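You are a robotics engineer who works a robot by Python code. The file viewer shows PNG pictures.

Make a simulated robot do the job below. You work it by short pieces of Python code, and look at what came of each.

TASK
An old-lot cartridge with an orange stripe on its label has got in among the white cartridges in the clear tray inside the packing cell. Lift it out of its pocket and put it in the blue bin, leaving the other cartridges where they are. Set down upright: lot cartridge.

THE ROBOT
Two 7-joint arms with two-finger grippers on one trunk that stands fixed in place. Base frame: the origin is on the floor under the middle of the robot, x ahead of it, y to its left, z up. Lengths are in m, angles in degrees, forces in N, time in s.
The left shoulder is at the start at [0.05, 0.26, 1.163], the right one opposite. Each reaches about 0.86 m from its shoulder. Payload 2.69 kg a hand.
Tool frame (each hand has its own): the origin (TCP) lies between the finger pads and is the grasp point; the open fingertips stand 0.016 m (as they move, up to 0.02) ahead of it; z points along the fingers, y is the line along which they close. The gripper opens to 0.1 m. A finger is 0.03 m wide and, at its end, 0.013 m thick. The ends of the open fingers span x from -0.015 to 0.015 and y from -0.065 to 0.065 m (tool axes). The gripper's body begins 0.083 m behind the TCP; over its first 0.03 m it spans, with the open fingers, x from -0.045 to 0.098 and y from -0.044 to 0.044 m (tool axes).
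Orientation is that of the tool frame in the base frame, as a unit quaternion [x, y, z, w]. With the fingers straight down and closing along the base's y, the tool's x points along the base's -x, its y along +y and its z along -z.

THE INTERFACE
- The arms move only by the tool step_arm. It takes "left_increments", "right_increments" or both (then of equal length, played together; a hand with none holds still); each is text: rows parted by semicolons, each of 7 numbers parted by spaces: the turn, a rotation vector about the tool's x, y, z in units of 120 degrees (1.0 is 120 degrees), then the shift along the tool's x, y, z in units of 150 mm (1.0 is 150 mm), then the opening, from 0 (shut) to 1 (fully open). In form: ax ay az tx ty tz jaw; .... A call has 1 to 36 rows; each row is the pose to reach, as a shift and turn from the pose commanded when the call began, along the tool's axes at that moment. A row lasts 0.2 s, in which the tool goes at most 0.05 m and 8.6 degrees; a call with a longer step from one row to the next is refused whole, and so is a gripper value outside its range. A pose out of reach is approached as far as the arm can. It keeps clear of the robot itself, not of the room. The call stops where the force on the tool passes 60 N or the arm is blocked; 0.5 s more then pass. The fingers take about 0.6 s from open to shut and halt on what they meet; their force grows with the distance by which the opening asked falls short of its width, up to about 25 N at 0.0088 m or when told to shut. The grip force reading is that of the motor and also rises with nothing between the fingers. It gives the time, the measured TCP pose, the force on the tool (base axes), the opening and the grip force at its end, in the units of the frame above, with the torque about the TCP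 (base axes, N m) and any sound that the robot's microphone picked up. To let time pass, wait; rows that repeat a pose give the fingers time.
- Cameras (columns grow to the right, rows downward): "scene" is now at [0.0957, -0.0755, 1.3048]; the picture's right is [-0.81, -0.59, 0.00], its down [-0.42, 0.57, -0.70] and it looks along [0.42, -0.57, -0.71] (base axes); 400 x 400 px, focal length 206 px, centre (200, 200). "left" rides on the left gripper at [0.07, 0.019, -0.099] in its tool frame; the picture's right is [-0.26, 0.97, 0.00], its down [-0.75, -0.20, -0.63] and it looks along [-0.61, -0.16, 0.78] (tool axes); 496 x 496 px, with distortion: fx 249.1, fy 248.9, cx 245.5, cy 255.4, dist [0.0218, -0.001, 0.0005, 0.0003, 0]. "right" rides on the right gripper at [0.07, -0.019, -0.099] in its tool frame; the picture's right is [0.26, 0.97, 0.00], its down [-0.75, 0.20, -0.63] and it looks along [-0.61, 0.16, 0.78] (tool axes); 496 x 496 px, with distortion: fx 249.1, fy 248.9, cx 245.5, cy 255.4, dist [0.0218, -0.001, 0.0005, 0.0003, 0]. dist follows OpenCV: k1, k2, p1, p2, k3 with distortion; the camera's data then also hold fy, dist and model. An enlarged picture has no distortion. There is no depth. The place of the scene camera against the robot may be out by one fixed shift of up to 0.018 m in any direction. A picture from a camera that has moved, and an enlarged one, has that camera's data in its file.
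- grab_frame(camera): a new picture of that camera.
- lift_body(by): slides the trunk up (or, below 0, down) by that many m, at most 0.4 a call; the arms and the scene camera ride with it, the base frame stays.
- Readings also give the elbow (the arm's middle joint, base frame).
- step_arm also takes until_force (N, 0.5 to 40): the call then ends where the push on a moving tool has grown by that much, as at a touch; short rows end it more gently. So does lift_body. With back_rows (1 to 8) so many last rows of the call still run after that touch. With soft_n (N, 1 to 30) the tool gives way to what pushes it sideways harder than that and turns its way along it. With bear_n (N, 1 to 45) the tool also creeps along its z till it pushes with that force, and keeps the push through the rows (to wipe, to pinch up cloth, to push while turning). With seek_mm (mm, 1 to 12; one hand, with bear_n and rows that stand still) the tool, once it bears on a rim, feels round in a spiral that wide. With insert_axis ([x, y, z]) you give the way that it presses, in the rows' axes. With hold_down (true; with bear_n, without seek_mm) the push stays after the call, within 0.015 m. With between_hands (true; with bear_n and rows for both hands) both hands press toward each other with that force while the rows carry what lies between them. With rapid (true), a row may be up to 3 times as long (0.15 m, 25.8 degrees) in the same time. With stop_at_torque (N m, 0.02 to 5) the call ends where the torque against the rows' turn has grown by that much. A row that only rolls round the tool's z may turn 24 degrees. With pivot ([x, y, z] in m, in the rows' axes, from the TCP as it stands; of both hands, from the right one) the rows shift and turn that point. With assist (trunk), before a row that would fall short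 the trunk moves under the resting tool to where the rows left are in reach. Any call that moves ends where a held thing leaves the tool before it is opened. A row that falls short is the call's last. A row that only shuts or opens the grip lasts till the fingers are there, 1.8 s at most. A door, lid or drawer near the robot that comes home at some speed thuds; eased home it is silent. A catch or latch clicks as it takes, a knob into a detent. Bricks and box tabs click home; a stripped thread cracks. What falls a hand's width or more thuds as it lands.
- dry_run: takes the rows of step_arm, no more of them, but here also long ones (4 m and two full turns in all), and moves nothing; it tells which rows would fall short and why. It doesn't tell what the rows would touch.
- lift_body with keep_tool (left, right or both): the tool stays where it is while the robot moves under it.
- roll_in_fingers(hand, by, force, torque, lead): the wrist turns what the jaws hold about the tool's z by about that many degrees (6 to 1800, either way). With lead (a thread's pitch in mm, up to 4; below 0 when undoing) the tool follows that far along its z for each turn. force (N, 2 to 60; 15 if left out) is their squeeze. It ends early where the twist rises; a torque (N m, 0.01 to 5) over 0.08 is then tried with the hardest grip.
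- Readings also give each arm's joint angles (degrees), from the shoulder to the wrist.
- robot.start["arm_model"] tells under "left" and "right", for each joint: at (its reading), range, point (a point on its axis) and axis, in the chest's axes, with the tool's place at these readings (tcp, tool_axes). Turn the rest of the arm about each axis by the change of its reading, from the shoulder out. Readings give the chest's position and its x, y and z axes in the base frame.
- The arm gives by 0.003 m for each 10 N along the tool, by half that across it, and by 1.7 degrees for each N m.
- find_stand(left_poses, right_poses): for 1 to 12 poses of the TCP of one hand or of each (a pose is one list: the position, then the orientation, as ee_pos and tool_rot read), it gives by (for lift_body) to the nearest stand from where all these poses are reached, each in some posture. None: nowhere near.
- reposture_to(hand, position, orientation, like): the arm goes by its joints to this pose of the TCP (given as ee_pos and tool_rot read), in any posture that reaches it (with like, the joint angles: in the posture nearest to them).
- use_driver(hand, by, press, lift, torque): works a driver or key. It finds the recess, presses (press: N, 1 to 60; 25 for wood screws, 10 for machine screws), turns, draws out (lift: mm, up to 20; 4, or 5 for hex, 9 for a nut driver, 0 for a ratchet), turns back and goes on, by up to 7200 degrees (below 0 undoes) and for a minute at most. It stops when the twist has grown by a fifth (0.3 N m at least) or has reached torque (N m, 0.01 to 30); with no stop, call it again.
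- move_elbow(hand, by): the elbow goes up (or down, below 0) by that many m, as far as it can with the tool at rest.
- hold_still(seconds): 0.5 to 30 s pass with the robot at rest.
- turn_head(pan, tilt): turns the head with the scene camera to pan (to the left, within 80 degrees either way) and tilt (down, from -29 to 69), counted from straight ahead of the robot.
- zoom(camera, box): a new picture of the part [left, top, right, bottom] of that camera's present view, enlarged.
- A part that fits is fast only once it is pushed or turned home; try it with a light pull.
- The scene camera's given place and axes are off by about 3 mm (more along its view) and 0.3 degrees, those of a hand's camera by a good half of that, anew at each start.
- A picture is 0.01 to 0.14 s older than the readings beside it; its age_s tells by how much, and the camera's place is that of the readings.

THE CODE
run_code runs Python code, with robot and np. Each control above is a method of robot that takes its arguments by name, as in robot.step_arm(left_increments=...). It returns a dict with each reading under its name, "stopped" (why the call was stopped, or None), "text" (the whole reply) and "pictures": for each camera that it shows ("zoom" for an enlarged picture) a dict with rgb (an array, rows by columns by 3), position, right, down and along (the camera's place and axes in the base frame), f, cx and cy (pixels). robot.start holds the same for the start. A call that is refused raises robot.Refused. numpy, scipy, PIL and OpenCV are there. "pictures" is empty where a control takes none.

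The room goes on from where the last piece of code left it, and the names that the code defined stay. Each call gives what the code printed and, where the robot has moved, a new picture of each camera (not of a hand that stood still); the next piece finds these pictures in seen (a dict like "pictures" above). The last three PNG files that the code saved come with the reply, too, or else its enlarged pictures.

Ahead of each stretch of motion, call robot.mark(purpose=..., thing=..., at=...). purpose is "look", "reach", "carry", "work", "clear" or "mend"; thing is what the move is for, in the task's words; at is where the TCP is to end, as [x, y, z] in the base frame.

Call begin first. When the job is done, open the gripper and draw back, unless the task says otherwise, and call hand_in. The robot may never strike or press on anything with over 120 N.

Request:
begin()

```text
The code runs in /workdir/runs/start0.
time: 0.0
left_ee_pos: [0.4428, -0.0374, 1.1431]
left_tool_rot: [0.0, 1.0, 0.0, 0.0]
left_contact_force: [0.1, 0.2, -0.8]
left_moment: [0.05, -0.01, 0.0]
left_gripper_width: 0.0999
left_gripper_force: 0.1
left_joint angles: [109.8, 4.2, -83.1, 79.2, -71.8, 101.5, -101.9]
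left_elbow: [0.3597, 0.2678, 1.2782]
right_ee_pos: [0.3775, -0.4131, 1.0963]
right_tool_rot: [0.0, 1.0, 0.0, 0.002]
right_contact_force: [-0.1, 0.0, 0.4]
right_moment: [0.0, 0.01, 0.02]
right_gripper_width: 0.1001
right_gripper_force: 0.1
right_joint angles: [85.3, 77.5, -59.1, 113.9, -79.7, 114.3, -141.5]
right_elbow: [0.1416, -0.5781, 1.1673]
trunk travel left (down, up): [-0.221, 0.102]
chest position: [0.0008, -0.0003, 1.1623]
chest axes: [[1.0, 0.0, 0.0], [0.0, 1.0, 0.0], [0.0, 0.0, 1.0]]
head pan, tilt: [-53.6, 45.2]
at 0 s; pictures: scene, right, left
```

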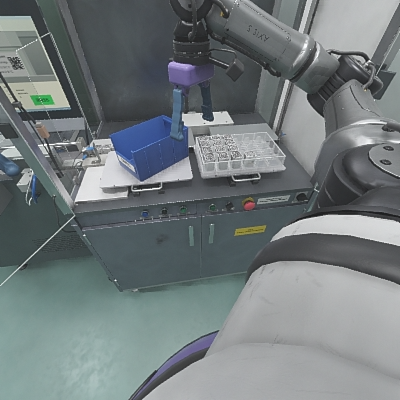

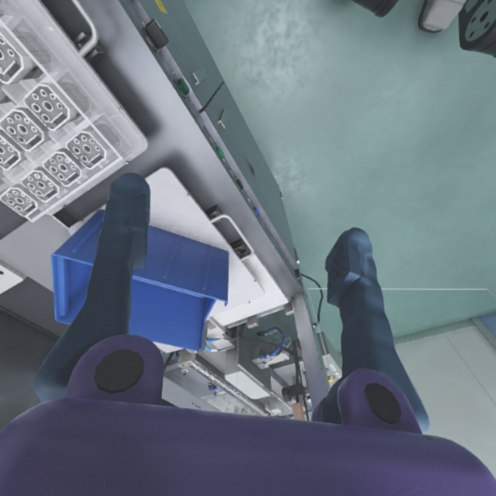

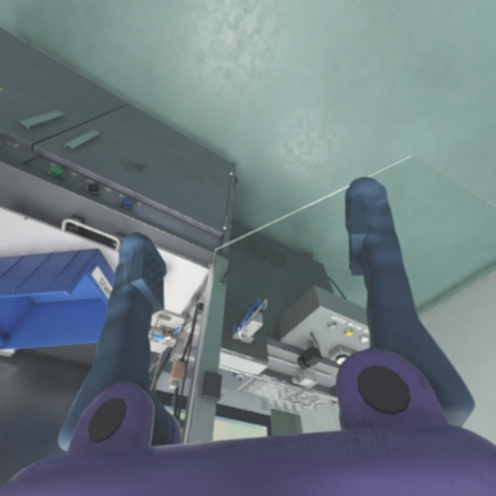

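```python
from PIL import Image
import cv2
print(robot.start.keys())
for k,v in robot.start['pictures'].items():
    print(k,{a:b for a,b in v.items() if a!='rgb'})
print(robot.start['arm_model'])
z=robot.zoom(camera='scene',box=[185,105,295,215])
Z1=z['pictures']['zoom']
print(z['text'])
print({a:b for a,b in Z1.items() if a!='rgb'},Z1['rgb'].shape)
z=robot.zoom(camera='scene',box=[90,90,210,210])
Z2=z['pictures']['zoom']
z=robot.zoom(camera='right',box=[0,40,180,220])
Z3=z['pictures']['zoom']
```

```text
dict_keys(['stopped', 'text', 'time', 'left_ee_pos', 'left_tool_rot', 'left_contact_force', 'left_moment', 'left_gripper_width', 'left_gripper_force', 'left_joint angles', 'left_elbow', 'right_ee_pos', 'right_tool_rot', 'right_contact_force', 'right_moment', 'right_gripper_width', 'right_gripper_force', 'right_joint angles', 'right_elbow', 'trunk travel left (down, up)', 'chest position', 'chest axes', 'head pan, tilt', 'pictures', 'arm_model'])
scene {'position': array([ 0.0957, -0.0755,  1.3048]), 'right': array([-0.8053, -0.5929,  0.    ]), 'down': array([-0.4208,  0.5716, -0.7044]), 'along': array([ 0.4176, -0.5672, -0.7098]), 'f': 205.6, 'cx': 200.0, 'cy': 200.0, 'age_s': 0.055}
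right {'position': array([ 0.3094, -0.4328,  1.1948]), 'right': array([-0.2563,  0.9666, -0.    ]), 'down': array([0.7495, 0.1988, 0.6314]), 'along': array([ 0.6104,  0.1619, -0.7754]), 'f': 249.1, 'cx': 245.5, 'cy': 255.4, 'fy': 248.9, 'dist': array([ 0.0218, -0.001 ,  0.0005,  0.0003,  0.    ]), 'model': 'radial', 'age_s': 0.052}
left {'position': array([ 0.3746, -0.0194,  1.2399]), 'right': array([ 2.565e-01,  9.666e-01, -5.000e-04]), 'down': array([ 0.7508, -0.199 ,  0.6299]), 'along': array([ 0.6087, -0.162 , -0.7766]), 'f': 249.1, 'cx': 245.5, 'cy': 255.4, 'fy': 248.9, 'dist': array([ 0.0218, -0.001 ,  0.0005,  0.0003,  0.    ]), 'model': 'radial', 'age_s': 0.034}
{'left': {'at': [109.79, 4.17, -83.07, 79.18, -71.83, 101.47, -101.92], 'range': [[-66.0, 170.0], [-23.0, 147.0], [-147.0, 147.0], [2.0, 144.0], [-164.0, 164.0], [-115.0, 115.0], [-172.0, 172.0]], 'point': [[0.05, 0.1914, 0.0], [0.05, 0.26, 0.0], [0.1429, 0.2672, 0.0334], [0.3602, 0.2642, 0.1142], [0.3993, 0.1711, 0.1407], [0.4435, -0.0375, 0.1839], [0.4435, -0.0375, 0.1289]], 'axis': [[0.0, -1.0, 0.0], [-0.3385, 0.0, 0.941], [-0.9385, -0.0727, -0.3376], [0.3443, -0.1204, -0.9311], [-0.2027, 0.9588, -0.1989], [0.9784, 0.2069, 0.0001], [-0.0001, 0.0001, 1.0]], 'slides': [False, False, False, False, False, False, False], 'tcp': [0.4435, -0.0375, -0.0211], 'tool_axes': [[-1.0, -0.0004, -0.0001], [-0.0004, 1.0, -0.0001], [0.0001, -0.0001, -1.0]]}, 'right': {'at': [85.28, 77.48, -59.09, 113.86, -79.72, 114.27, -141.55], 'range': [[-66.0, 170.0], [-23.0, 147.0], [-147.0, 147.0], [2.0, 144.0], [-164.0, 164.0], [-115.0, 115.0], [-172.0, 172.0]], 'point': [[0.05, -0.1914, 0.0], [0.05, -0.26, 0.0], [0.0714, -0.3566, -0.0018], [0.1389, -0.5784, 0.003], [0.2231, -0.5369, 0.0485], [0.3786, -0.414, 0.1382], [0.3787, -0.4139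, 0.0832]], 'axis': [[0.0, -1.0, 0.0], [-0.0823, 0.0, -0.9966], [0.2161, -0.9762, -0.0179], [-0.4292, -0.1114, 0.8963], [0.7146, 0.565, 0.4124], [-0.6201, 0.7845, -0.0002], [0.0013, 0.0008, -1.0]], 'slides': [False, False, False, False, False, False, False], 'tcp': [0.3789, -0.4138, -0.0668], 'tool_axes': [[-1.0, 0.0022, -0.0013], [0.0022, 1.0, 0.0008], [0.0013, 0.0008, -1.0]]}}
3.64 times; it has an f, cx and cy of its own
{'position': array([ 0.0957, -0.0755,  1.3048]), 'right': array([-0.8053, -0.5929,  0.    ]), 'down': array([-0.4208,  0.5716, -0.7044]), 'along': array([ 0.4176, -0.5672, -0.7098]), 'f': 747.8, 'cx': 54.5, 'cy': 345.5, 'age_s': 0.055} (400, 400, 3)
at 0 s; pictures: 002_zoom.png, 003_zoom.png, 004_zoom.png
```

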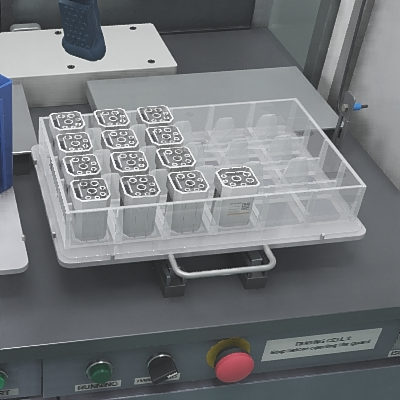

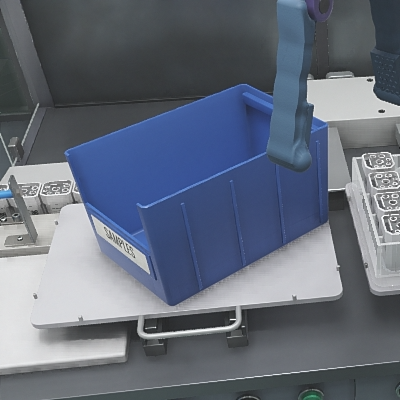

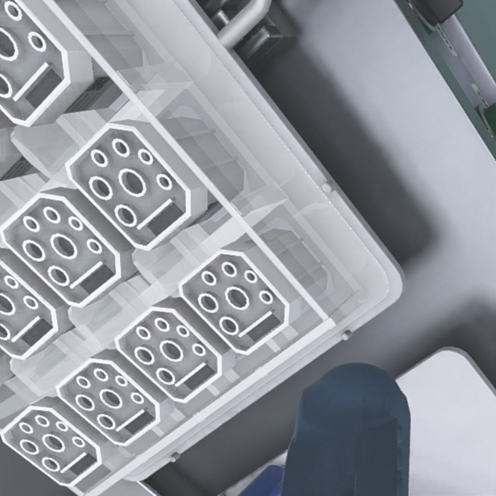

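```python
def zs(cam,box,name,scale=2):
    z=robot.zoom(camera=cam,box=box)
    P=z['pictures']['zoom']
    im=Image.fromarray(P['rgb']).resize((P['rgb'].shape[1]*scale,P['rgb'].shape[0]*scale),Image.LANCZOS)
    im.save(name)
    return P
Za=zs('scene',[228,140,272,184],'a.png')
Zb=zs('scene',[194,125,254,185],'b.png')
Zc=zs('scene',[0,0,400,400],'c.png',3)
```

```text
at 0 s; pictures: a.png, b.png, c.png
```

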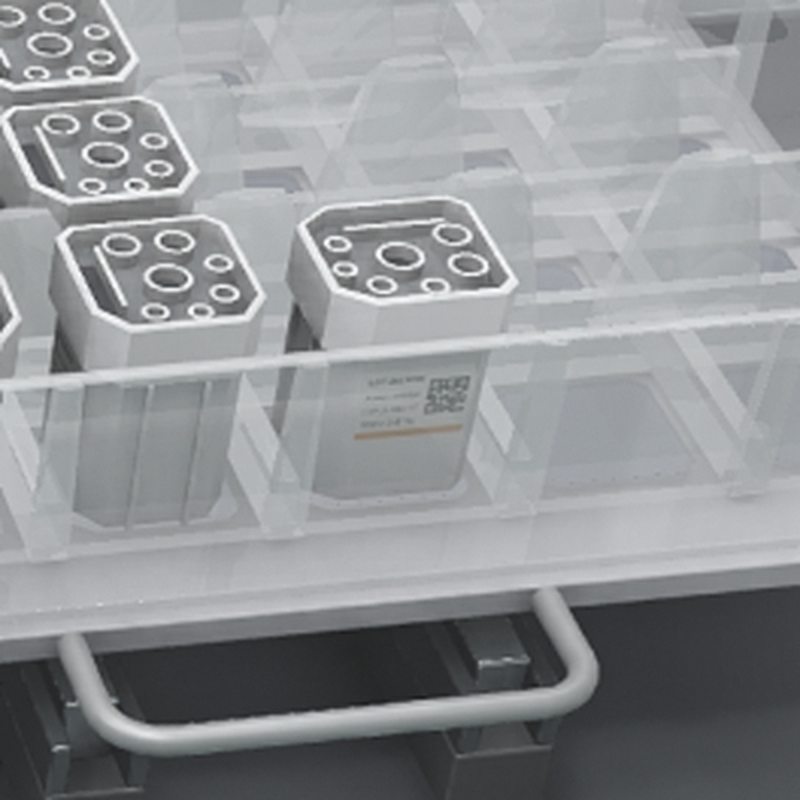

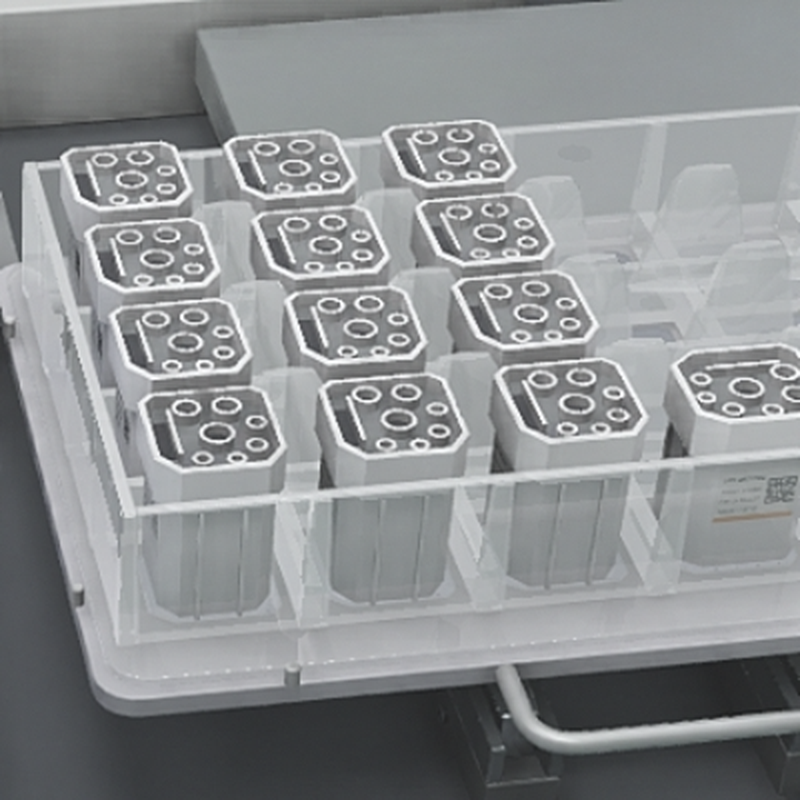

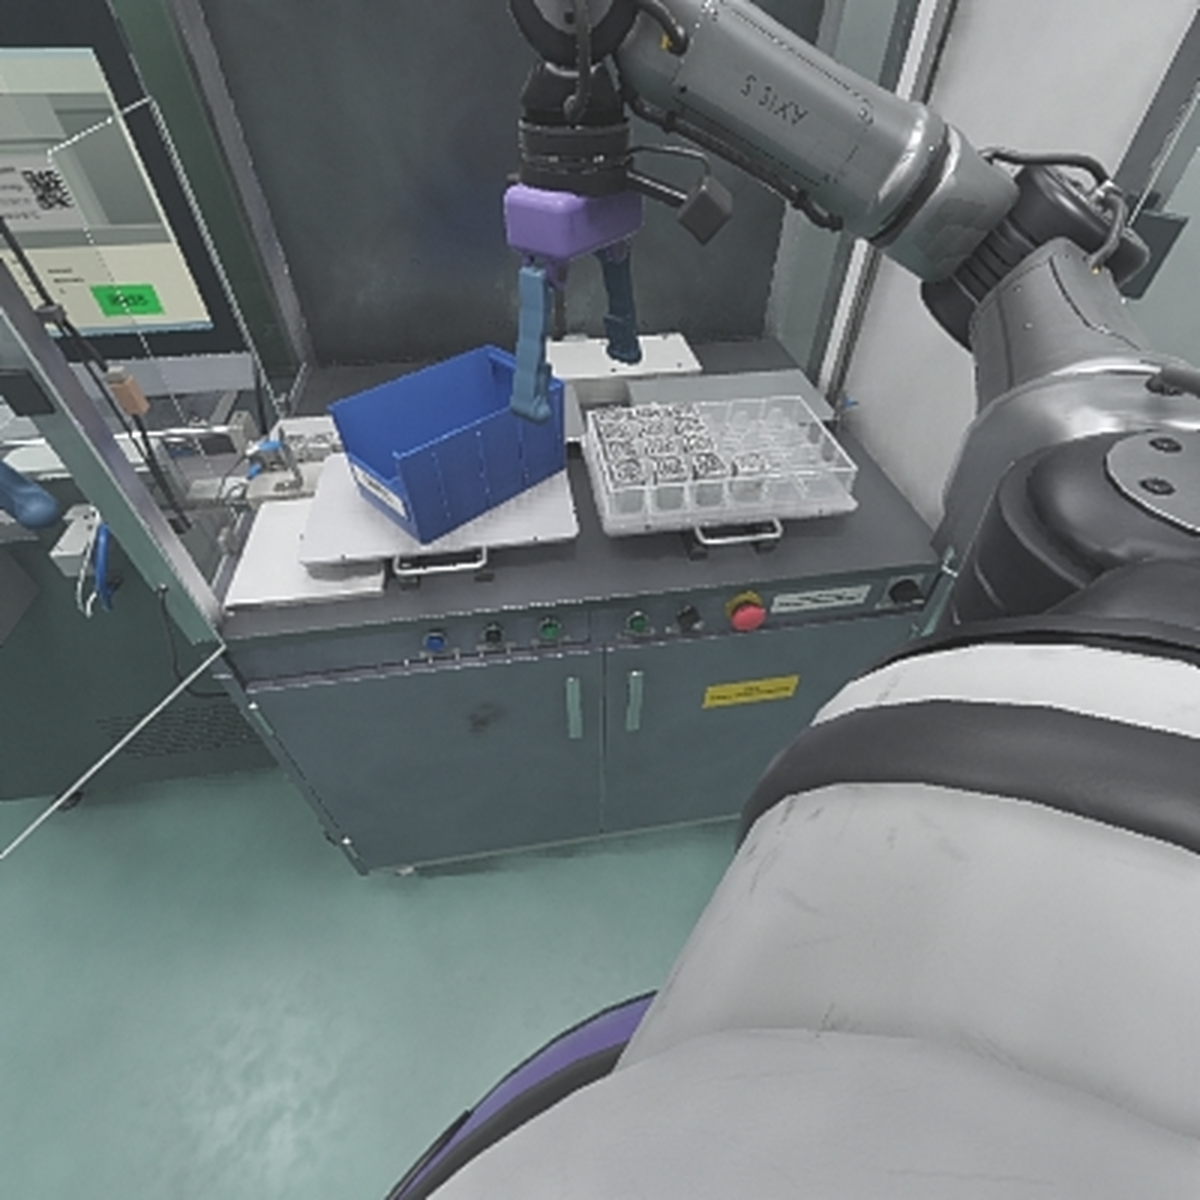

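```python
Ra=zs('right',[0,0,160,160],'a.png')
Rb=zs('right',[30,170,250,390],'b.png')
La=zs('left',[0,190,180,370],'c.png')
for P in (Za,Zb,Ra,Rb,La): print({a:b for a,b in P.items() if a!='rgb'})
```

```text
{'position': array([ 0.0957, -0.0755,  1.3048]), 'right': array([-0.8053, -0.5929,  0.    ]), 'down': array([-0.4208,  0.5716, -0.7044]), 'along': array([ 0.4176, -0.5672, -0.7098]), 'f': 1869.5, 'cx': -254.5, 'cy': 545.5, 'age_s': 0.055}
{'position': array([ 0.0957, -0.0755,  1.3048]), 'right': array([-0.8053, -0.5929,  0.    ]), 'down': array([-0.4208,  0.5716, -0.7044]), 'along': array([ 0.4176, -0.5672, -0.7098]), 'f': 1370.9, 'cx': 40.0, 'cy': 500.0, 'age_s': 0.055}
{'position': array([ 0.3094, -0.4328,  1.1948]), 'right': array([-0.2563,  0.9666, -0.    ]), 'down': array([0.7495, 0.1988, 0.6314]), 'along': array([ 0.6104,  0.1619, -0.7754]), 'f': 787.9, 'cx': 760.7, 'cy': 791.7, 'age_s': 0.052}
{'position': array([ 0.3094, -0.4328,  1.1948]), 'right': array([-0.2563,  0.9666, -0.    ]), 'down': array([0.7495, 0.1988, 0.6314]), 'along': array([ 0.6104,  0.1619, -0.7754]), 'f': 563.8, 'cx': 483.2, 'cy': 193.1, 'age_s': 0.052}
{'position': array([ 0.3746, -0.0194,  1.2399]), 'right': array([ 2.565e-01,  9.666e-01, -5.000e-04]), 'down': array([ 0.7508, -0.199 ,  0.6299]), 'along': array([ 0.6087, -0.162 , -0.7766]), 'f': 689.3, 'cx': 671.5, 'cy': 180.6, 'age_s': 0.034}
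at 0 s; pictures: a.png, b.png, c.png
```

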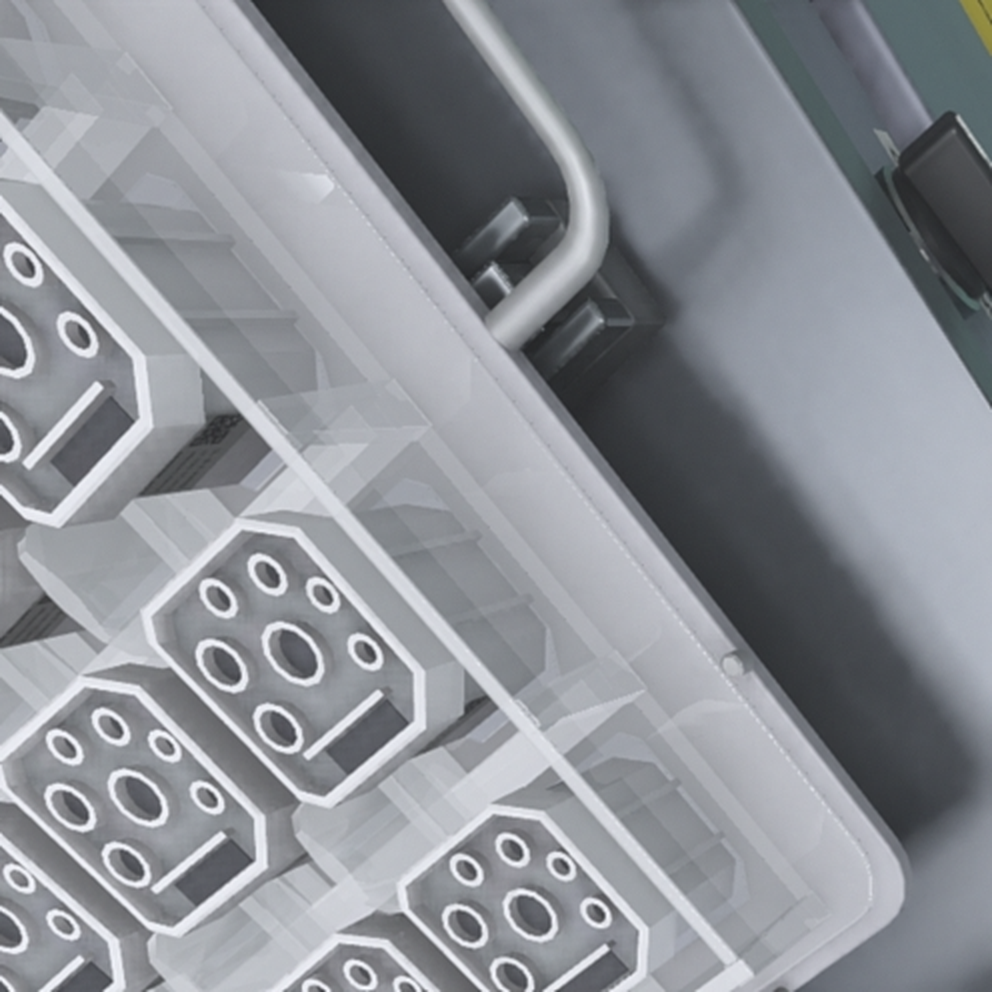

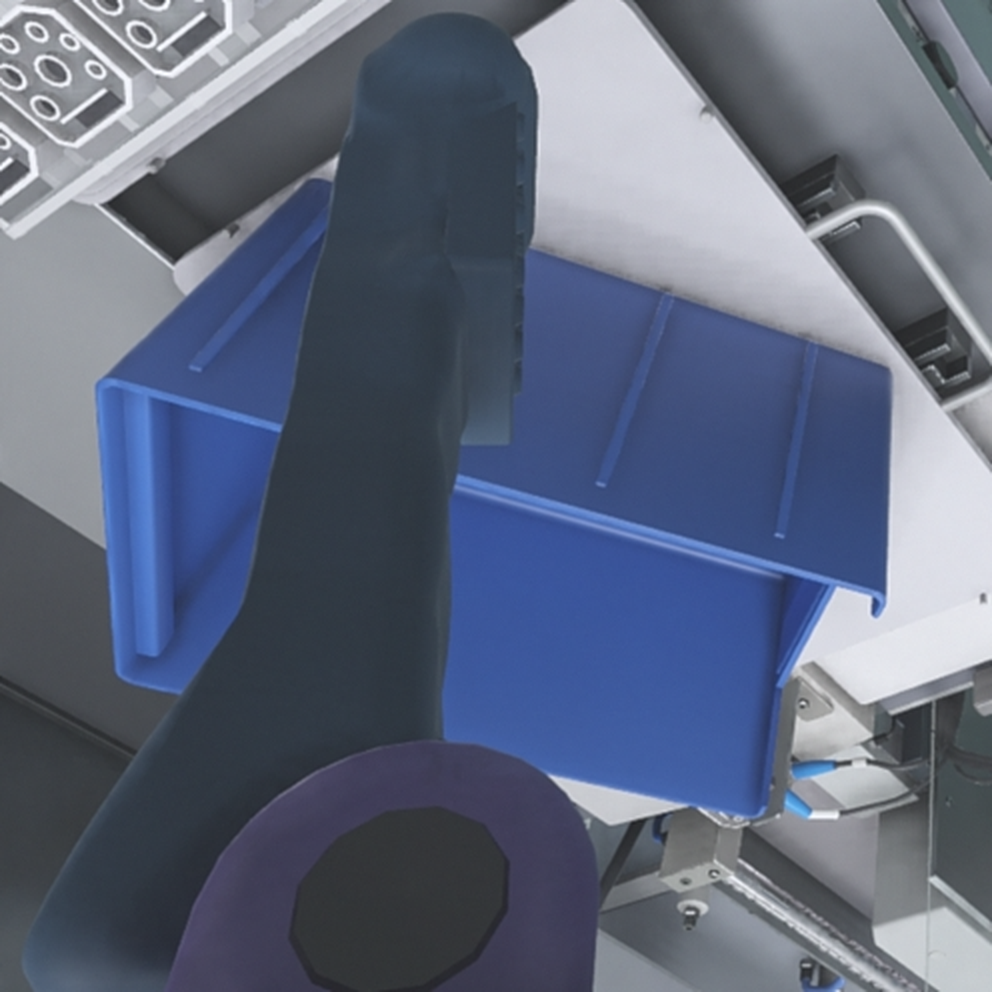

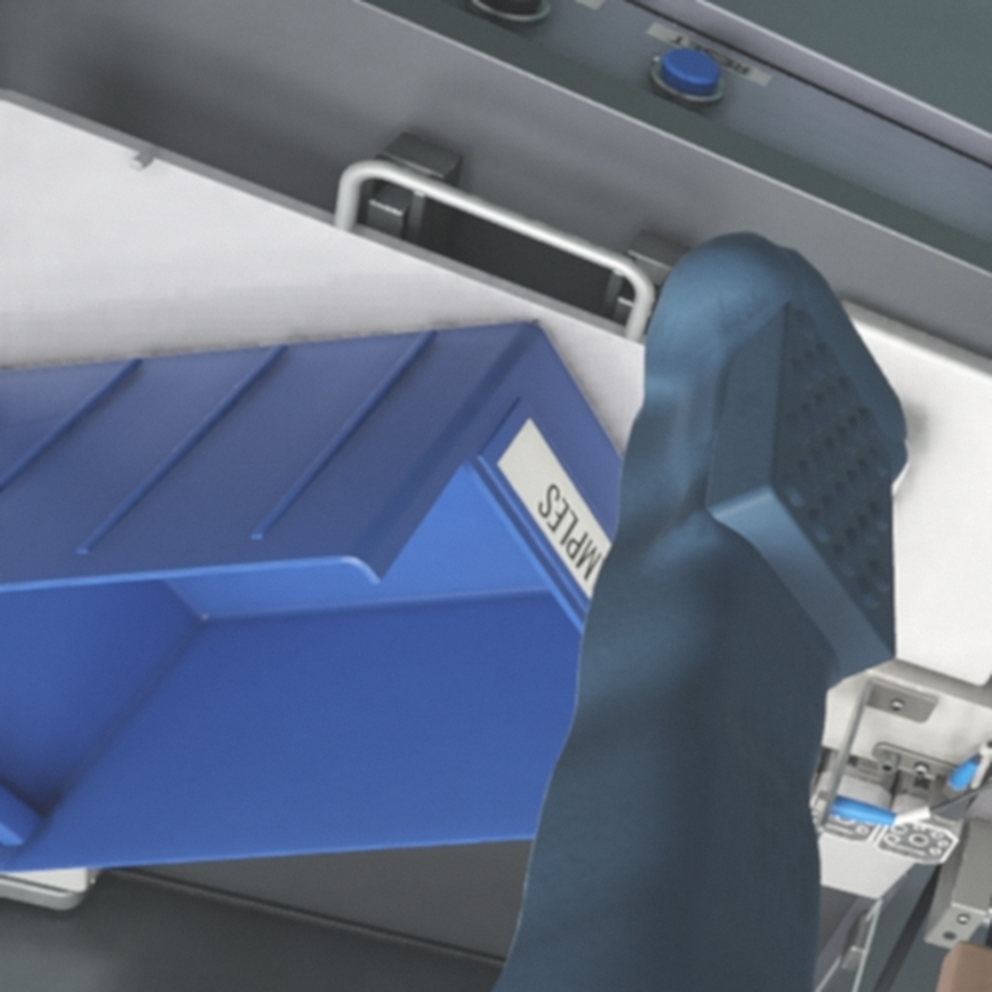

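```python
Zd=zs('scene',[105,108,195,198],'a.png',3)
Ze=zs('scene',[160,80,225,145],'b.png',2)
Zf=zs('scene',[230,0,400,170],'c.png',2)
```

```text
at 0 s; pictures: a.png, b.png, c.png
```

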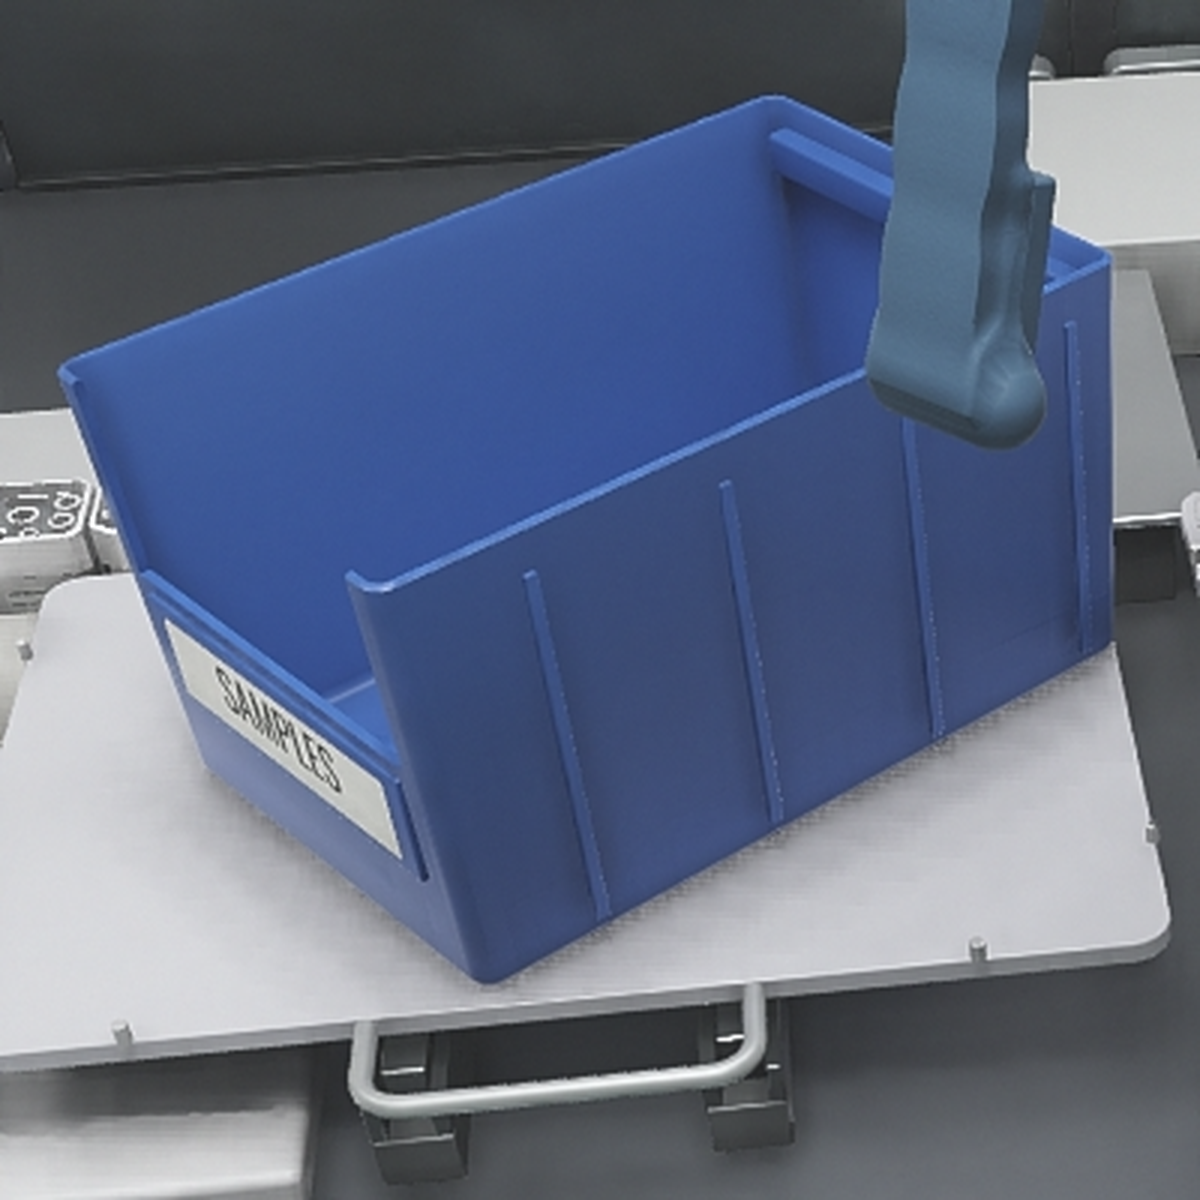

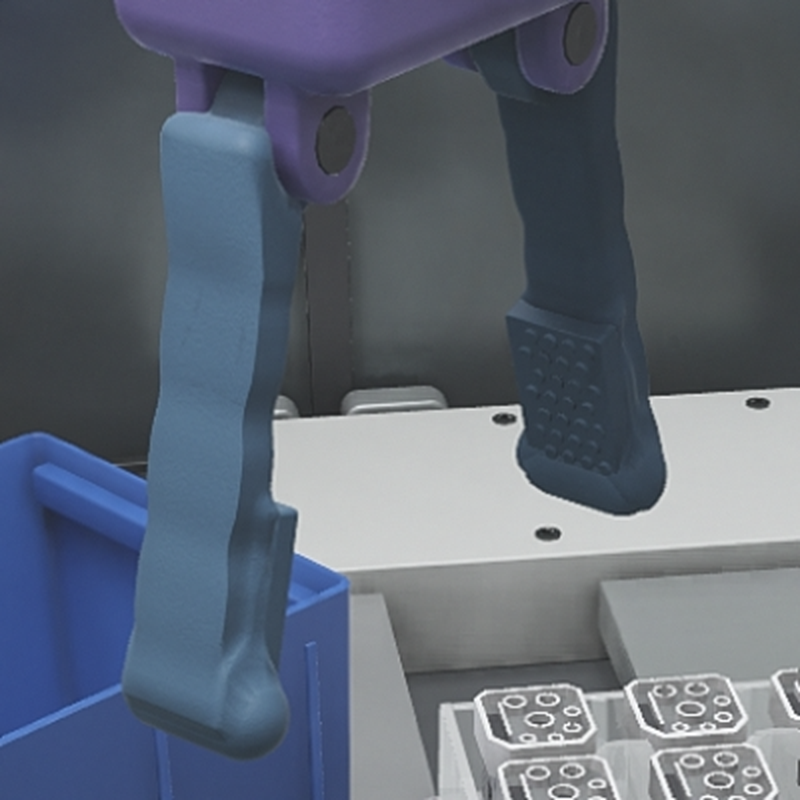

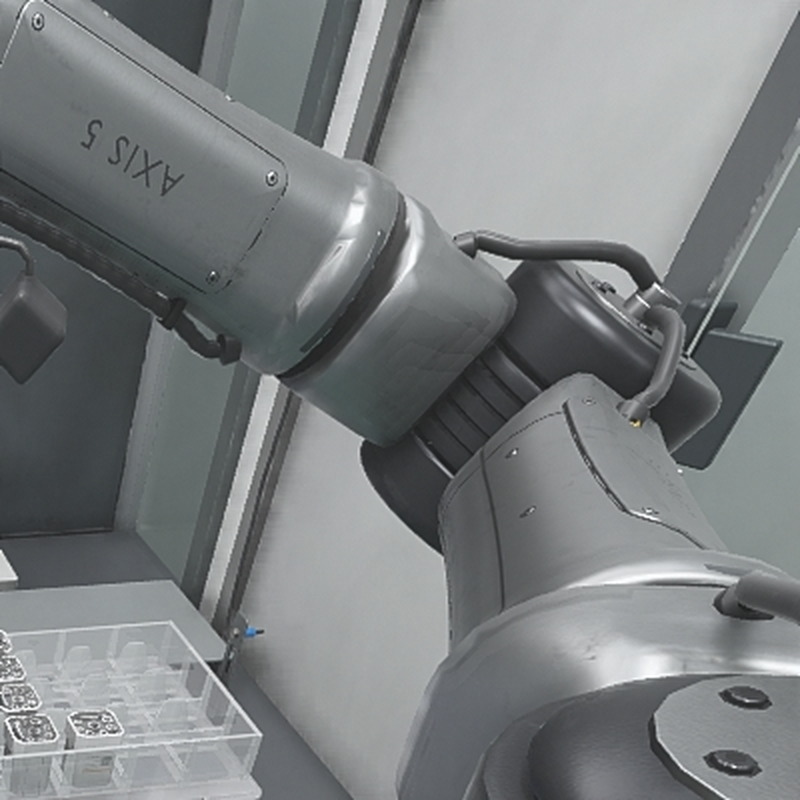

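```python
from scipy.optimize import least_squares
from scipy.spatial.transform import Rotation as Rot
np.set_printoptions(precision=4,suppress=True)
def ray(P,u,v,s=1):
    u/=s;v/=s
    if 'dist' in P and P.get('dist') is not None:
        K=np.array([[P['f'],0,P['cx']],[0,P['fy'],P['cy']],[0,0,1]])
        x,y=cv2.undistortPoints(np.array([[[u,v]]],float),K,np.array(P['dist']))[0,0]
    else:
        x=(u-P['cx'])/P['f'];y=(v-P['cy'])/P['f']
    d=P['along']+x*P['right']+y*P['down']
    return np.array(P['position'],float),d/np.linalg.norm(d)
def isscene(P): return abs(P['right'][2])<1e-3 and np.linalg.norm(P['position'][:2])<0.2
SH=np.zeros(3)
def tri(obs,sh=None):
    sh=SH if sh is None else sh
    A=np.zeros((3,3));b=np.zeros(3);R=[]
    for P,u,v,s in obs:
        o,d=ray(P,u,v,s)
        if isscene(P): o=o+sh
        M=np.eye(3)-np.outer(d,d);A+=M;b+=M@o;R.append((o,M))
    X=np.linalg.solve(A,b)
    return X,np.concatenate([M@(X-o) for o,M in R])
def onz(P,u,v,s,z):
    o,d=ray(P,u,v,s)
    if isscene(P): o=o+SH
    return o+d*(z-o[2])/d[2]
def proj(P,X,s=1):
    o=P['position']+(SH if isscene(P) else 0)
    d=np.array(X)-o
    return np.array([P['cx']+P['f']*(d@P['right'])/(d@P['along']),P['cy']+P['f']*(d@P['down'])/(d@P['along'])])*s
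F={
'c11':[(Zb,217,431,2),(Ra,530,914,2)],
'c21':[(Zb,398,419,2),(Ra,293,654,2)],
'c22':[(Zb,361,327,2),(Ra,138,796,2)],
'c12':[(Zb,185,341,2),(Z3,172,350,1)],
'c13':[(Zb,157,258,2),(Rb,53,68,2)],
'c14':[(Zb,131,178,2),(Z3,53,443,1)],
'rib1t':[(Zd,531,573,3),(Rb,779,537,2),(La,258,537,2)],
'rib2t':[(Zd,726,483,3),(Rb,601,486,2),(La,83,551,2)],
'rib4t':[(Zd,1071,323,3),(Rb,196,369,2)],
'rib1b':[(Zd,604,919,3),(Rb,812,342,2),(La,431,333,2)],
'rib2b':[(Zd,777,822,3),(Rb,669,295,2),(La,281,348,2)],
'pin':[(Zd,978,942,3),(Rb,703,115,2),(La,137,164,2)],
'lab':[(Zd,402,858,3),(La,530,419,2)],
}
r=least_squares(lambda sh:np.concatenate([tri(o,sh)[1] for o in F.values()]+[sh*0.05]),np.zeros(3))
print(r.x)
for k,o in F.items():
    X0,e0=tri(o,np.zeros(3));X,e=tri(o,r.x)
    print(k,X0,np.linalg.norm(e0).round(4),X,np.linalg.norm(e).round(4), tri(o[1:])[0] if len(o)==3 else '')
SH=r.x
tcp=np.array(robot.start['right_ee_pos'])
for y in (-.056,.056): print(proj(Ze,tcp+[0,y,-.016],2))
```

```text
[ 0.0063  0.0115 -0.0042]
c11 [ 0.4307 -0.5822  0.9046] 0.0071 [ 0.4433 -0.5895  0.8866] 0.0 
c21 [ 0.3983 -0.617   0.9015] 0.0086 [ 0.4081 -0.6237  0.886 ] 0.0006 
c22 [ 0.4264 -0.6436  0.906 ] 0.0081 [ 0.4386 -0.6536  0.8885] 0.0003 
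c12 [ 0.4585 -0.6086  0.9081] 0.0063 [ 0.4741 -0.6193  0.8879] 0.0005 
c13 [ 0.4857 -0.6351  0.9113] 0.0055 [ 0.5049 -0.65    0.8887] 0.0011 
c14 [ 0.5134 -0.6618  0.915 ] 0.0051 [ 0.5371 -0.6821  0.8894] 0.0011 
rib1t [ 0.5836 -0.4267  0.9451] 0.0118 [ 0.5872 -0.4231  0.9424] 0.0027 [ 0.5874 -0.4229  0.9422]
rib2t [ 0.5749 -0.4839  0.9452] 0.0123 [ 0.5784 -0.4806  0.9426] 0.0028 [ 0.5787 -0.4803  0.9422]
rib4t [ 0.5281 -0.5759  0.9704] 0.0026 [ 0.5546 -0.591   0.9474] 0.0012 
rib1b [ 0.5842 -0.427   0.8401] 0.0111 [ 0.5876 -0.4235  0.8371] 0.0039 [ 0.5875 -0.4235  0.8379]
rib2b [ 0.5752 -0.4839  0.8414] 0.0117 [ 0.5785 -0.4807  0.8385] 0.004 [ 0.5785 -0.4805  0.8391]
pin [ 0.4992 -0.4803  0.8369] 0.0118 [ 0.5022 -0.4769  0.8341] 0.0029 [ 0.5023 -0.4767  0.834 ]
lab [ 0.6331 -0.4114  0.8475] 0.0048 [ 0.6184 -0.3885  0.865 ] 0.001 
[584.933  505.8322]
[214.3571 735.0834]
at 0 s; pictures: none, as the robot has not moved
```

```python
zt=0.887
print('target ring',onz(Za,402,255,2,zt))
oc=[(298,227),(325,207),(441,198),(470,207),(517,278),(495,296),(358,305),(325,291)]
O=np.array([onz(Za,u,v,2,zt) for u,v in oc]);print(O,O.mean(0))
print('c31',onz(Za,170,277,2,zt),'c32',onz(Za,106,154,2,zt))
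C={}
for k,(u,v) in dict(c11=(217,431),c21=(398,419),c31=(577,402),c12=(185,341),c22=(361,327),c32=(531,313),c13=(157,258),c23=(326,245),c33=(490,232),c14=(131,178),c24=(296,167),c34=(454,156)).items():
    C[k]=onz(Zb,u,v,2,zt);print(k,C[k])
a=C['c31']-C['c11'];b=C['c14']-C['c11']
print(np.degrees(np.arctan2(a[1],a[0])),np.linalg.norm(a)/2,np.degrees(np.arctan2(b[1],b[0])),np.linalg.norm(b)/3)
# bin
print('top near-back',tri([(Zd,1106,256,3),(Rb,101,381,2)]))
print('top far-back',tri([(Zd,775,96,3),(Rb,120,680,2)]))
print('top far-front',tri([(Zd,61,368,3),(Rb,763,815,2)]))
print('top near-front',tri([(Zd,372,590,3),(Rb,883,596,2),(La,358,560,2)]))
print('bot near-front',tri([(Zd,487,984,3),(Rb,890,368,2),(La,538,323,2)]))
print('inner far-back floor',onz(La,204,619,2,0.833))
print('tray rim corner',tri([(Zb,128,514,2),(Ra,745,972,2)]))
for n,(u,v) in dict(fl=(222,640),fr=(940,558),br=(775,340),bl=(305,368)).items():
    for z in (0.78,0.80): print(n,onz(Zc,u,v,3,z))
```

```text
target ring [ 0.3382 -0.6926  0.887 ]
[[ 0.3598 -0.6895  0.887 ]
 [ 0.3589 -0.6994  0.887 ]
 [ 0.3414 -0.7165  0.887 ]
 [ 0.3351 -0.7169  0.887 ]
 [ 0.3161 -0.6987  0.887 ]
 [ 0.3168 -0.6902  0.887 ]
 [ 0.3371 -0.6713  0.887 ]
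 [ 0.3446 -0.6719  0.887 ]] [ 0.3387 -0.6943  0.887 ]
c31 [ 0.3718 -0.6581  0.887 ] c32 [ 0.4049 -0.6906  0.887 ]
c11 [ 0.443 -0.589  0.887]
c21 [ 0.407  -0.6226  0.887 ]
c31 [ 0.3722 -0.6584  0.887 ]
c12 [ 0.4753 -0.6205  0.887 ]
c22 [ 0.4397 -0.6558  0.887 ]
c32 [ 0.4049 -0.6906  0.887 ]
c13 [ 0.5074 -0.6524  0.887 ]
c23 [ 0.4718 -0.6876  0.887 ]
c33 [ 0.437  -0.7225  0.887 ]
c14 [ 0.5406 -0.6858  0.887 ]
c24 [ 0.5041 -0.721   0.887 ]
c34 [ 0.4689 -0.7554  0.887 ]
-135.54452287434106 0.049562141804738696 -44.74996237496646 0.04581603132869428
top near-back (array([ 0.5563, -0.6099,  0.9578]), array([-0.0013, -0.0004, -0.001 ,  0.0013,  0.0004,  0.001 ]))
top far-back (array([ 0.7024, -0.6337,  0.9563]), array([-0.001 , -0.0001, -0.0015,  0.001 ,  0.0001,  0.0015]))
top far-front (array([ 0.734 , -0.4043,  0.9559]), array([-0.0011, -0.0001, -0.0019,  0.0011,  0.0001,  0.0019]))
top near-front (array([ 0.5956, -0.3858,  0.9532]), array([-0.0005, -0.0002, -0.0005,  0.0017, -0.0002,  0.0019, -0.0012,
        0.0004, -0.0014]))
bot near-front (array([ 0.598 , -0.3898,  0.8305]), array([-0.0001,  0.0001, -0.0003,  0.002 , -0.0004,  0.0015, -0.0018,
        0.0003, -0.0012]))
inner far-back floor [ 0.7066 -0.6361  0.833 ]
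tray rim corner (array([ 0.4476, -0.5544,  0.878 ]), array([ 0.0002,  0.0001,  0.    , -0.0002, -0.0001, -0.    ]))
fl [ 0.711  -0.1789  0.78  ]
fl [ 0.6876 -0.1745  0.8   ]
fr [ 0.1038 -0.7978  0.78  ]
fr [ 0.1038 -0.7697  0.8   ]
br [ 0.5641 -1.2951  0.78  ]
br [ 0.5464 -1.2478  0.8   ]
bl [ 1.2267 -0.6475  0.78  ]
bl [ 1.1835 -0.6251  0.8   ]
at 0 s; pictures: none, as the robot has not moved
```

```python
robot.mark(purpose="look",thing="head room in the packing cell",at=list(map(float,robot.start['right_ee_pos'])))
r=robot.turn_head(pan=-53.6,tilt=25)
print(r['text'])
```

```text
time: 1.2
left_ee_pos: [0.4428, -0.0374, 1.1431]
left_tool_rot: [0.0, 1.0, 0.0, 0.0]
left_contact_force: [-0.4, 0.4, -0.2]
left_moment: [0.01, -0.01, 0.01]
left_gripper_width: 0.0999
left_gripper_force: 0.0
left_joint angles: [109.8, 4.2, -83.1, 79.2, -71.8, 101.5, -101.9]
left_elbow: [0.3597, 0.2678, 1.2782]
right_ee_pos: [0.3774, -0.4131, 1.0963]
right_tool_rot: [0.0, 1.0, 0.0, 0.002]
right_contact_force: [-0.3, 0.3, 0.5]
right_moment: [0.0, 0.01, 0.0]
right_gripper_width: 0.1001
right_gripper_force: 0.0
right_joint angles: [85.3, 77.5, -59.1, 113.9, -79.7, 114.3, -141.5]
right_elbow: [0.1416, -0.5781, 1.1673]
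trunk travel left (down, up): [-0.221, 0.102]
chest position: [0.0008, -0.0003, 1.1623]
chest axes: [[1.0, 0.0, 0.0], [0.0, 1.0, 0.0], [0.0, 0.0, 1.0]]
head pan, tilt: [-53.6, 24.9]
at 1 s; pictures: scene
```

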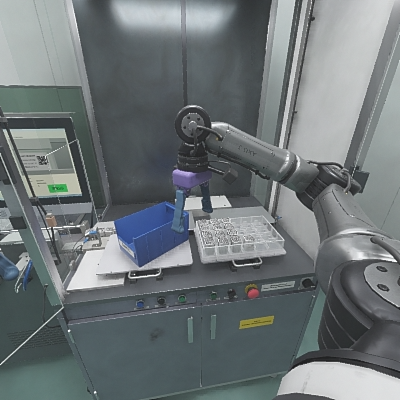

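```python
Zg=zs('scene',[230,0,400,170],'a.png',2)
Zh=zs('scene',[250,130,400,280],'b.png',2)
Zi=zs('scene',[228,228,272,272],'c.png',2)
print(Zi['position'])
dv=np.array([1,-1,0])/2**.5; rv=np.array([-1,-1,0])/2**.5
def dr(p): return np.array([np.dot(p,dv),np.dot(p,rv),p[2]])
L0=robot.start['pictures']['left']
for uv in ((218,248),(412,156)): 
    p=onz(L0,*uv,1,0.8);print(p,dr(p))
def Ryaw(deg): return Rot.from_euler('z',deg,degrees=True)*Rot.from_quat([0,1,0,0])
cur=dict(p=np.array(r['right_ee_pos']),R=Rot.from_quat(r['right_tool_rot']),j=1.0)
def rows(poses):
    out=[]
    for p,R,j in poses:
        a=(cur['R'].inv()*R).as_rotvec(degrees=True)/120
        t=cur['R'].inv().apply(np.array(p)-cur['p'])/0.15
        out.append(' '.join('%.5f'%x for x in [*a,*t,j]))
    return '; '.join(out)
def line(p1,R1,j1,n,p0=None,R0=None,j0=None,ease=True):
    p0=cur['p'] if p0 is None else np.array(p0);R0=cur['R'] if R0 is None else R0;j0=cur['j'] if j0 is None else j0
    w=(R0.inv()*R1).as_rotvec();o=[]
    for i in range(1,n+1):
        s=i/n
        if ease: s=s*s*(3-2*s)
        o.append((p0+(np.array(p1)-p0)*s,R0*Rot.from_rotvec(w*s),j0+(j1-j0)*s))
    return o
def go(poses,**k):
    r=robot.step_arm(right_increments=rows(poses),**k)
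    if r['stopped']: cur.update(p=np.array(r['right_ee_pos']),R=Rot.from_quat(r['right_tool_rot']),j=poses[-1][2])
    else: cur.update(p=np.array(poses[-1][0]),R=poses[-1][1],j=poses[-1][2])
    print('\n'.join(l for l in r['text'].split('\n') if not l.startswith('left')),'\nstopped:',r['stopped'])
    return r
P1=line([0.3385,-0.694,0.96],Ryaw(45),0.6,12)
print(robot.dry_run(right_increments=rows(P1+[([0.3385,-0.694,0.89],Ryaw(45),.6)]))['text'])
for yaw in (45,80):
  print(robot.dry_run(right_increments=rows(P1+[([0.3385,-0.694,1.04],Ryaw(45),.6),([0.645,-0.48,1.04],Ryaw(yaw),.6),([0.645,-0.48,0.89],Ryaw(yaw),.6)]))['text'])
```

```text
[ 0.1043 -0.0873  1.341 ]
[ 0.6833 -0.1648  0.8   ] [ 0.5997 -0.3667  0.8   ]
[0.5812 0.2184 0.8   ] [ 0.2565 -0.5654  0.8   ]
right hand would fall short: row 5, 6, 7, 8, 9, 10, 11, 12, 13 (row 5: joint 7 at its end (1 is at the shoulder); short by 0.023 m and 3.0 degrees; another posture of the arm reaches the last pose; with assist the robot looks for a place from which the rows are in reach)
right hand would fall short: row 5, 6, 7, 8, 9, 10, 11, 12, 13, 14, 15 (row 5: joint 7 at its end (1 is at the shoulder); short by 0.023 m and 3.0 degrees; another posture of the arm reaches the last pose; with assist the robot looks for a place from which the rows are in reach)
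right hand would fall short: row 5, 6, 7, 8, 9, 10, 11, 12, 13, 14, 15 (row 5: joint 7 at its end (1 is at the shoulder); short by 0.023 m and 3.0 degrees; another posture of the arm reaches the last pose; with assist the robot looks for a place from which the rows are in reach)
at 1 s; pictures: scene, a.png, b.png, c.png
```

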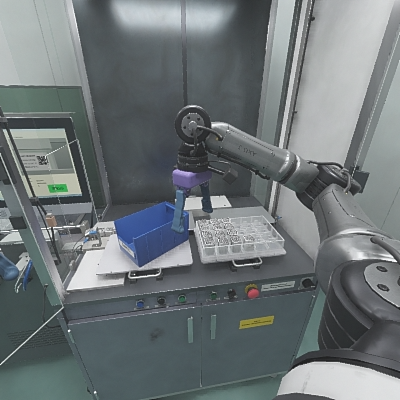

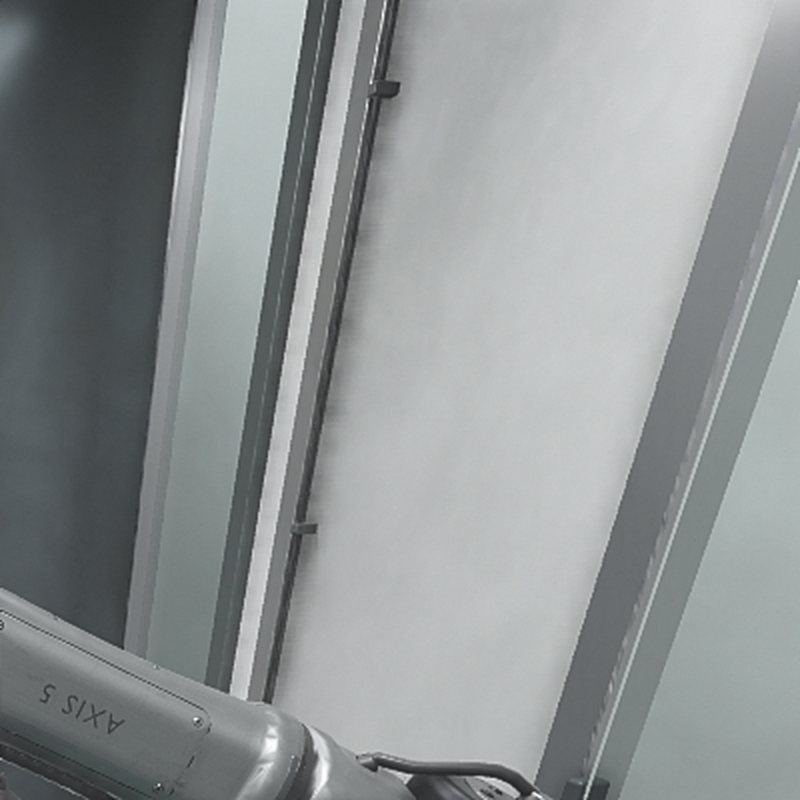

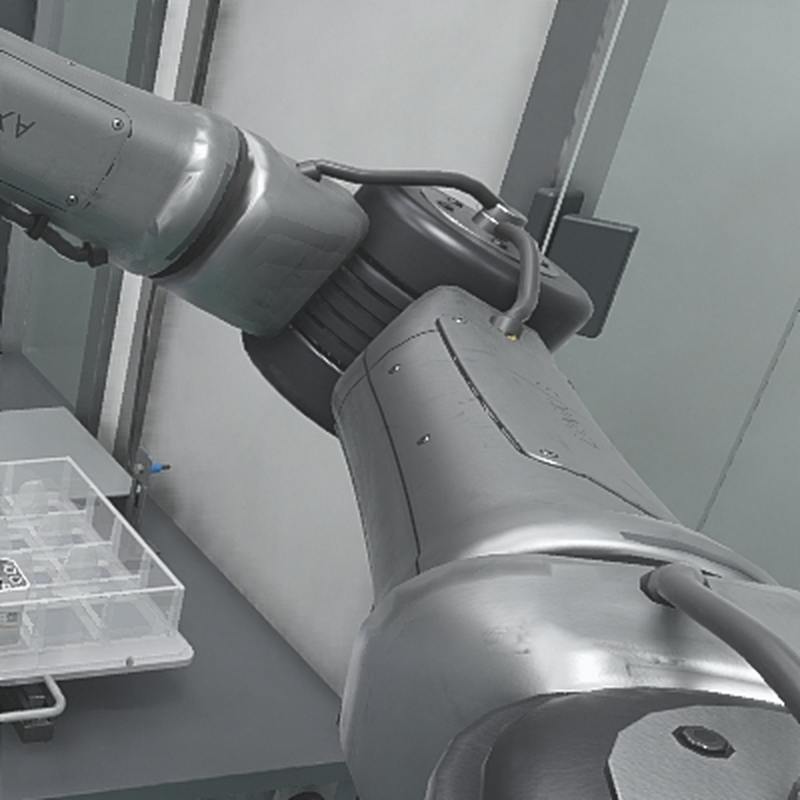

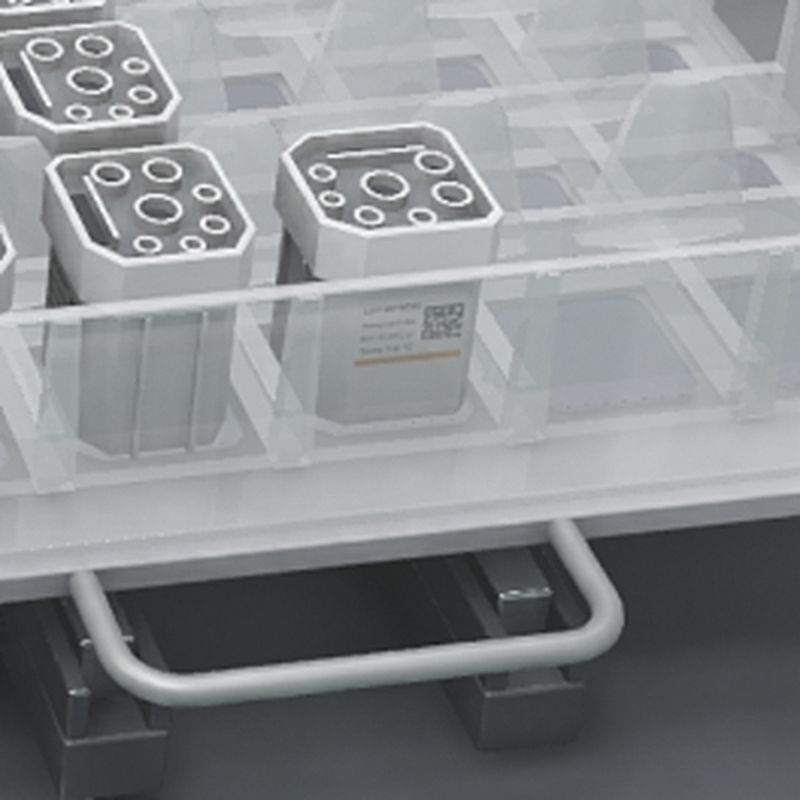

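```python
o,d=ray(Zh,565,215,2);o=o+SH
X=o+d*(0.595-o@dv)/(d@dv);print(dr(X),dr(onz(Zh,638,228,2,X[2])))
print('target again',onz(Zi,385,186,2,0.887))
P1=line([0.3385,-0.694,0.96],Ryaw(-135),0.6,24)
print(robot.dry_run(right_increments=rows(P1+[([0.3385,-0.694,0.89],Ryaw(-135),.6)]))['text'])
for yaw in (-135,-100,-189):
  print(robot.dry_run(right_increments=rows(P1+[([0.3385,-0.694,1.04],Ryaw(-135),.6),([0.652,-0.48,1.04],Ryaw(yaw),.6),([0.652,-0.48,0.89],Ryaw(yaw),.6)]))['text'])
```

```text
[0.595  0.4672 1.1771] [0.5706 0.4841 1.1771]
target again [ 0.3383 -0.6925  0.887 ]
every row is in reach
every row is in reach
every row is in reach
right hand would fall short: row 26, 27 (row 26: joint 7 at its end (1 is at the shoulder); short by 0.225 m and 182.0 degrees; another posture of the arm reaches the last pose; with assist the robot looks for a place from which the rows are in reach)
at 1 s; pictures: scene
```

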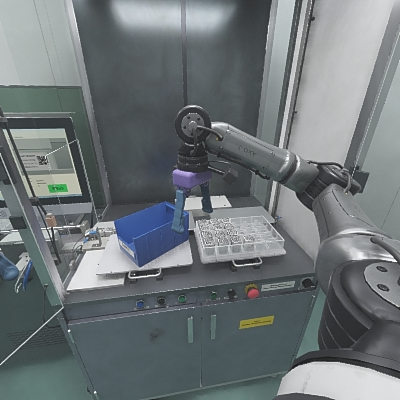

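```python
robot.mark(purpose="reach",thing="old-lot cartridge with the orange stripe",at=[0.3385,-0.694,0.94])
r=go(line([0.3385,-0.694,0.94],Ryaw(-135),0.56,24))
```

```text
time: 6.4
right_ee_pos: [0.3385, -0.6949, 0.939]
right_tool_rot: [0.924, 0.382, -0.002, -0.002]
right_contact_force: [0.4, 0.8, -1.5]
right_moment: [-0.04, 0.0, -0.02]
right_gripper_width: 0.0558
right_gripper_force: 0.1
right_joint angles: [64.2, 96.0, -70.7, 80.0, -86.3, 84.5, -60.5]
right_elbow: [0.0403, -0.5888, 1.1767]
right joints allow a turn about the tool's z of: [230.0, -110.0]
trunk travel left (down, up): [-0.221, 0.102]
chest position: [0.0009, -0.0003, 1.1623]
chest axes: [[1.0, 0.0, -0.0001], [0.0, 1.0, 0.0], [0.0001, 0.0, 1.0]]
head pan, tilt: [-53.6, 24.9] 
stopped: None
at 6 s; pictures: scene, right
```

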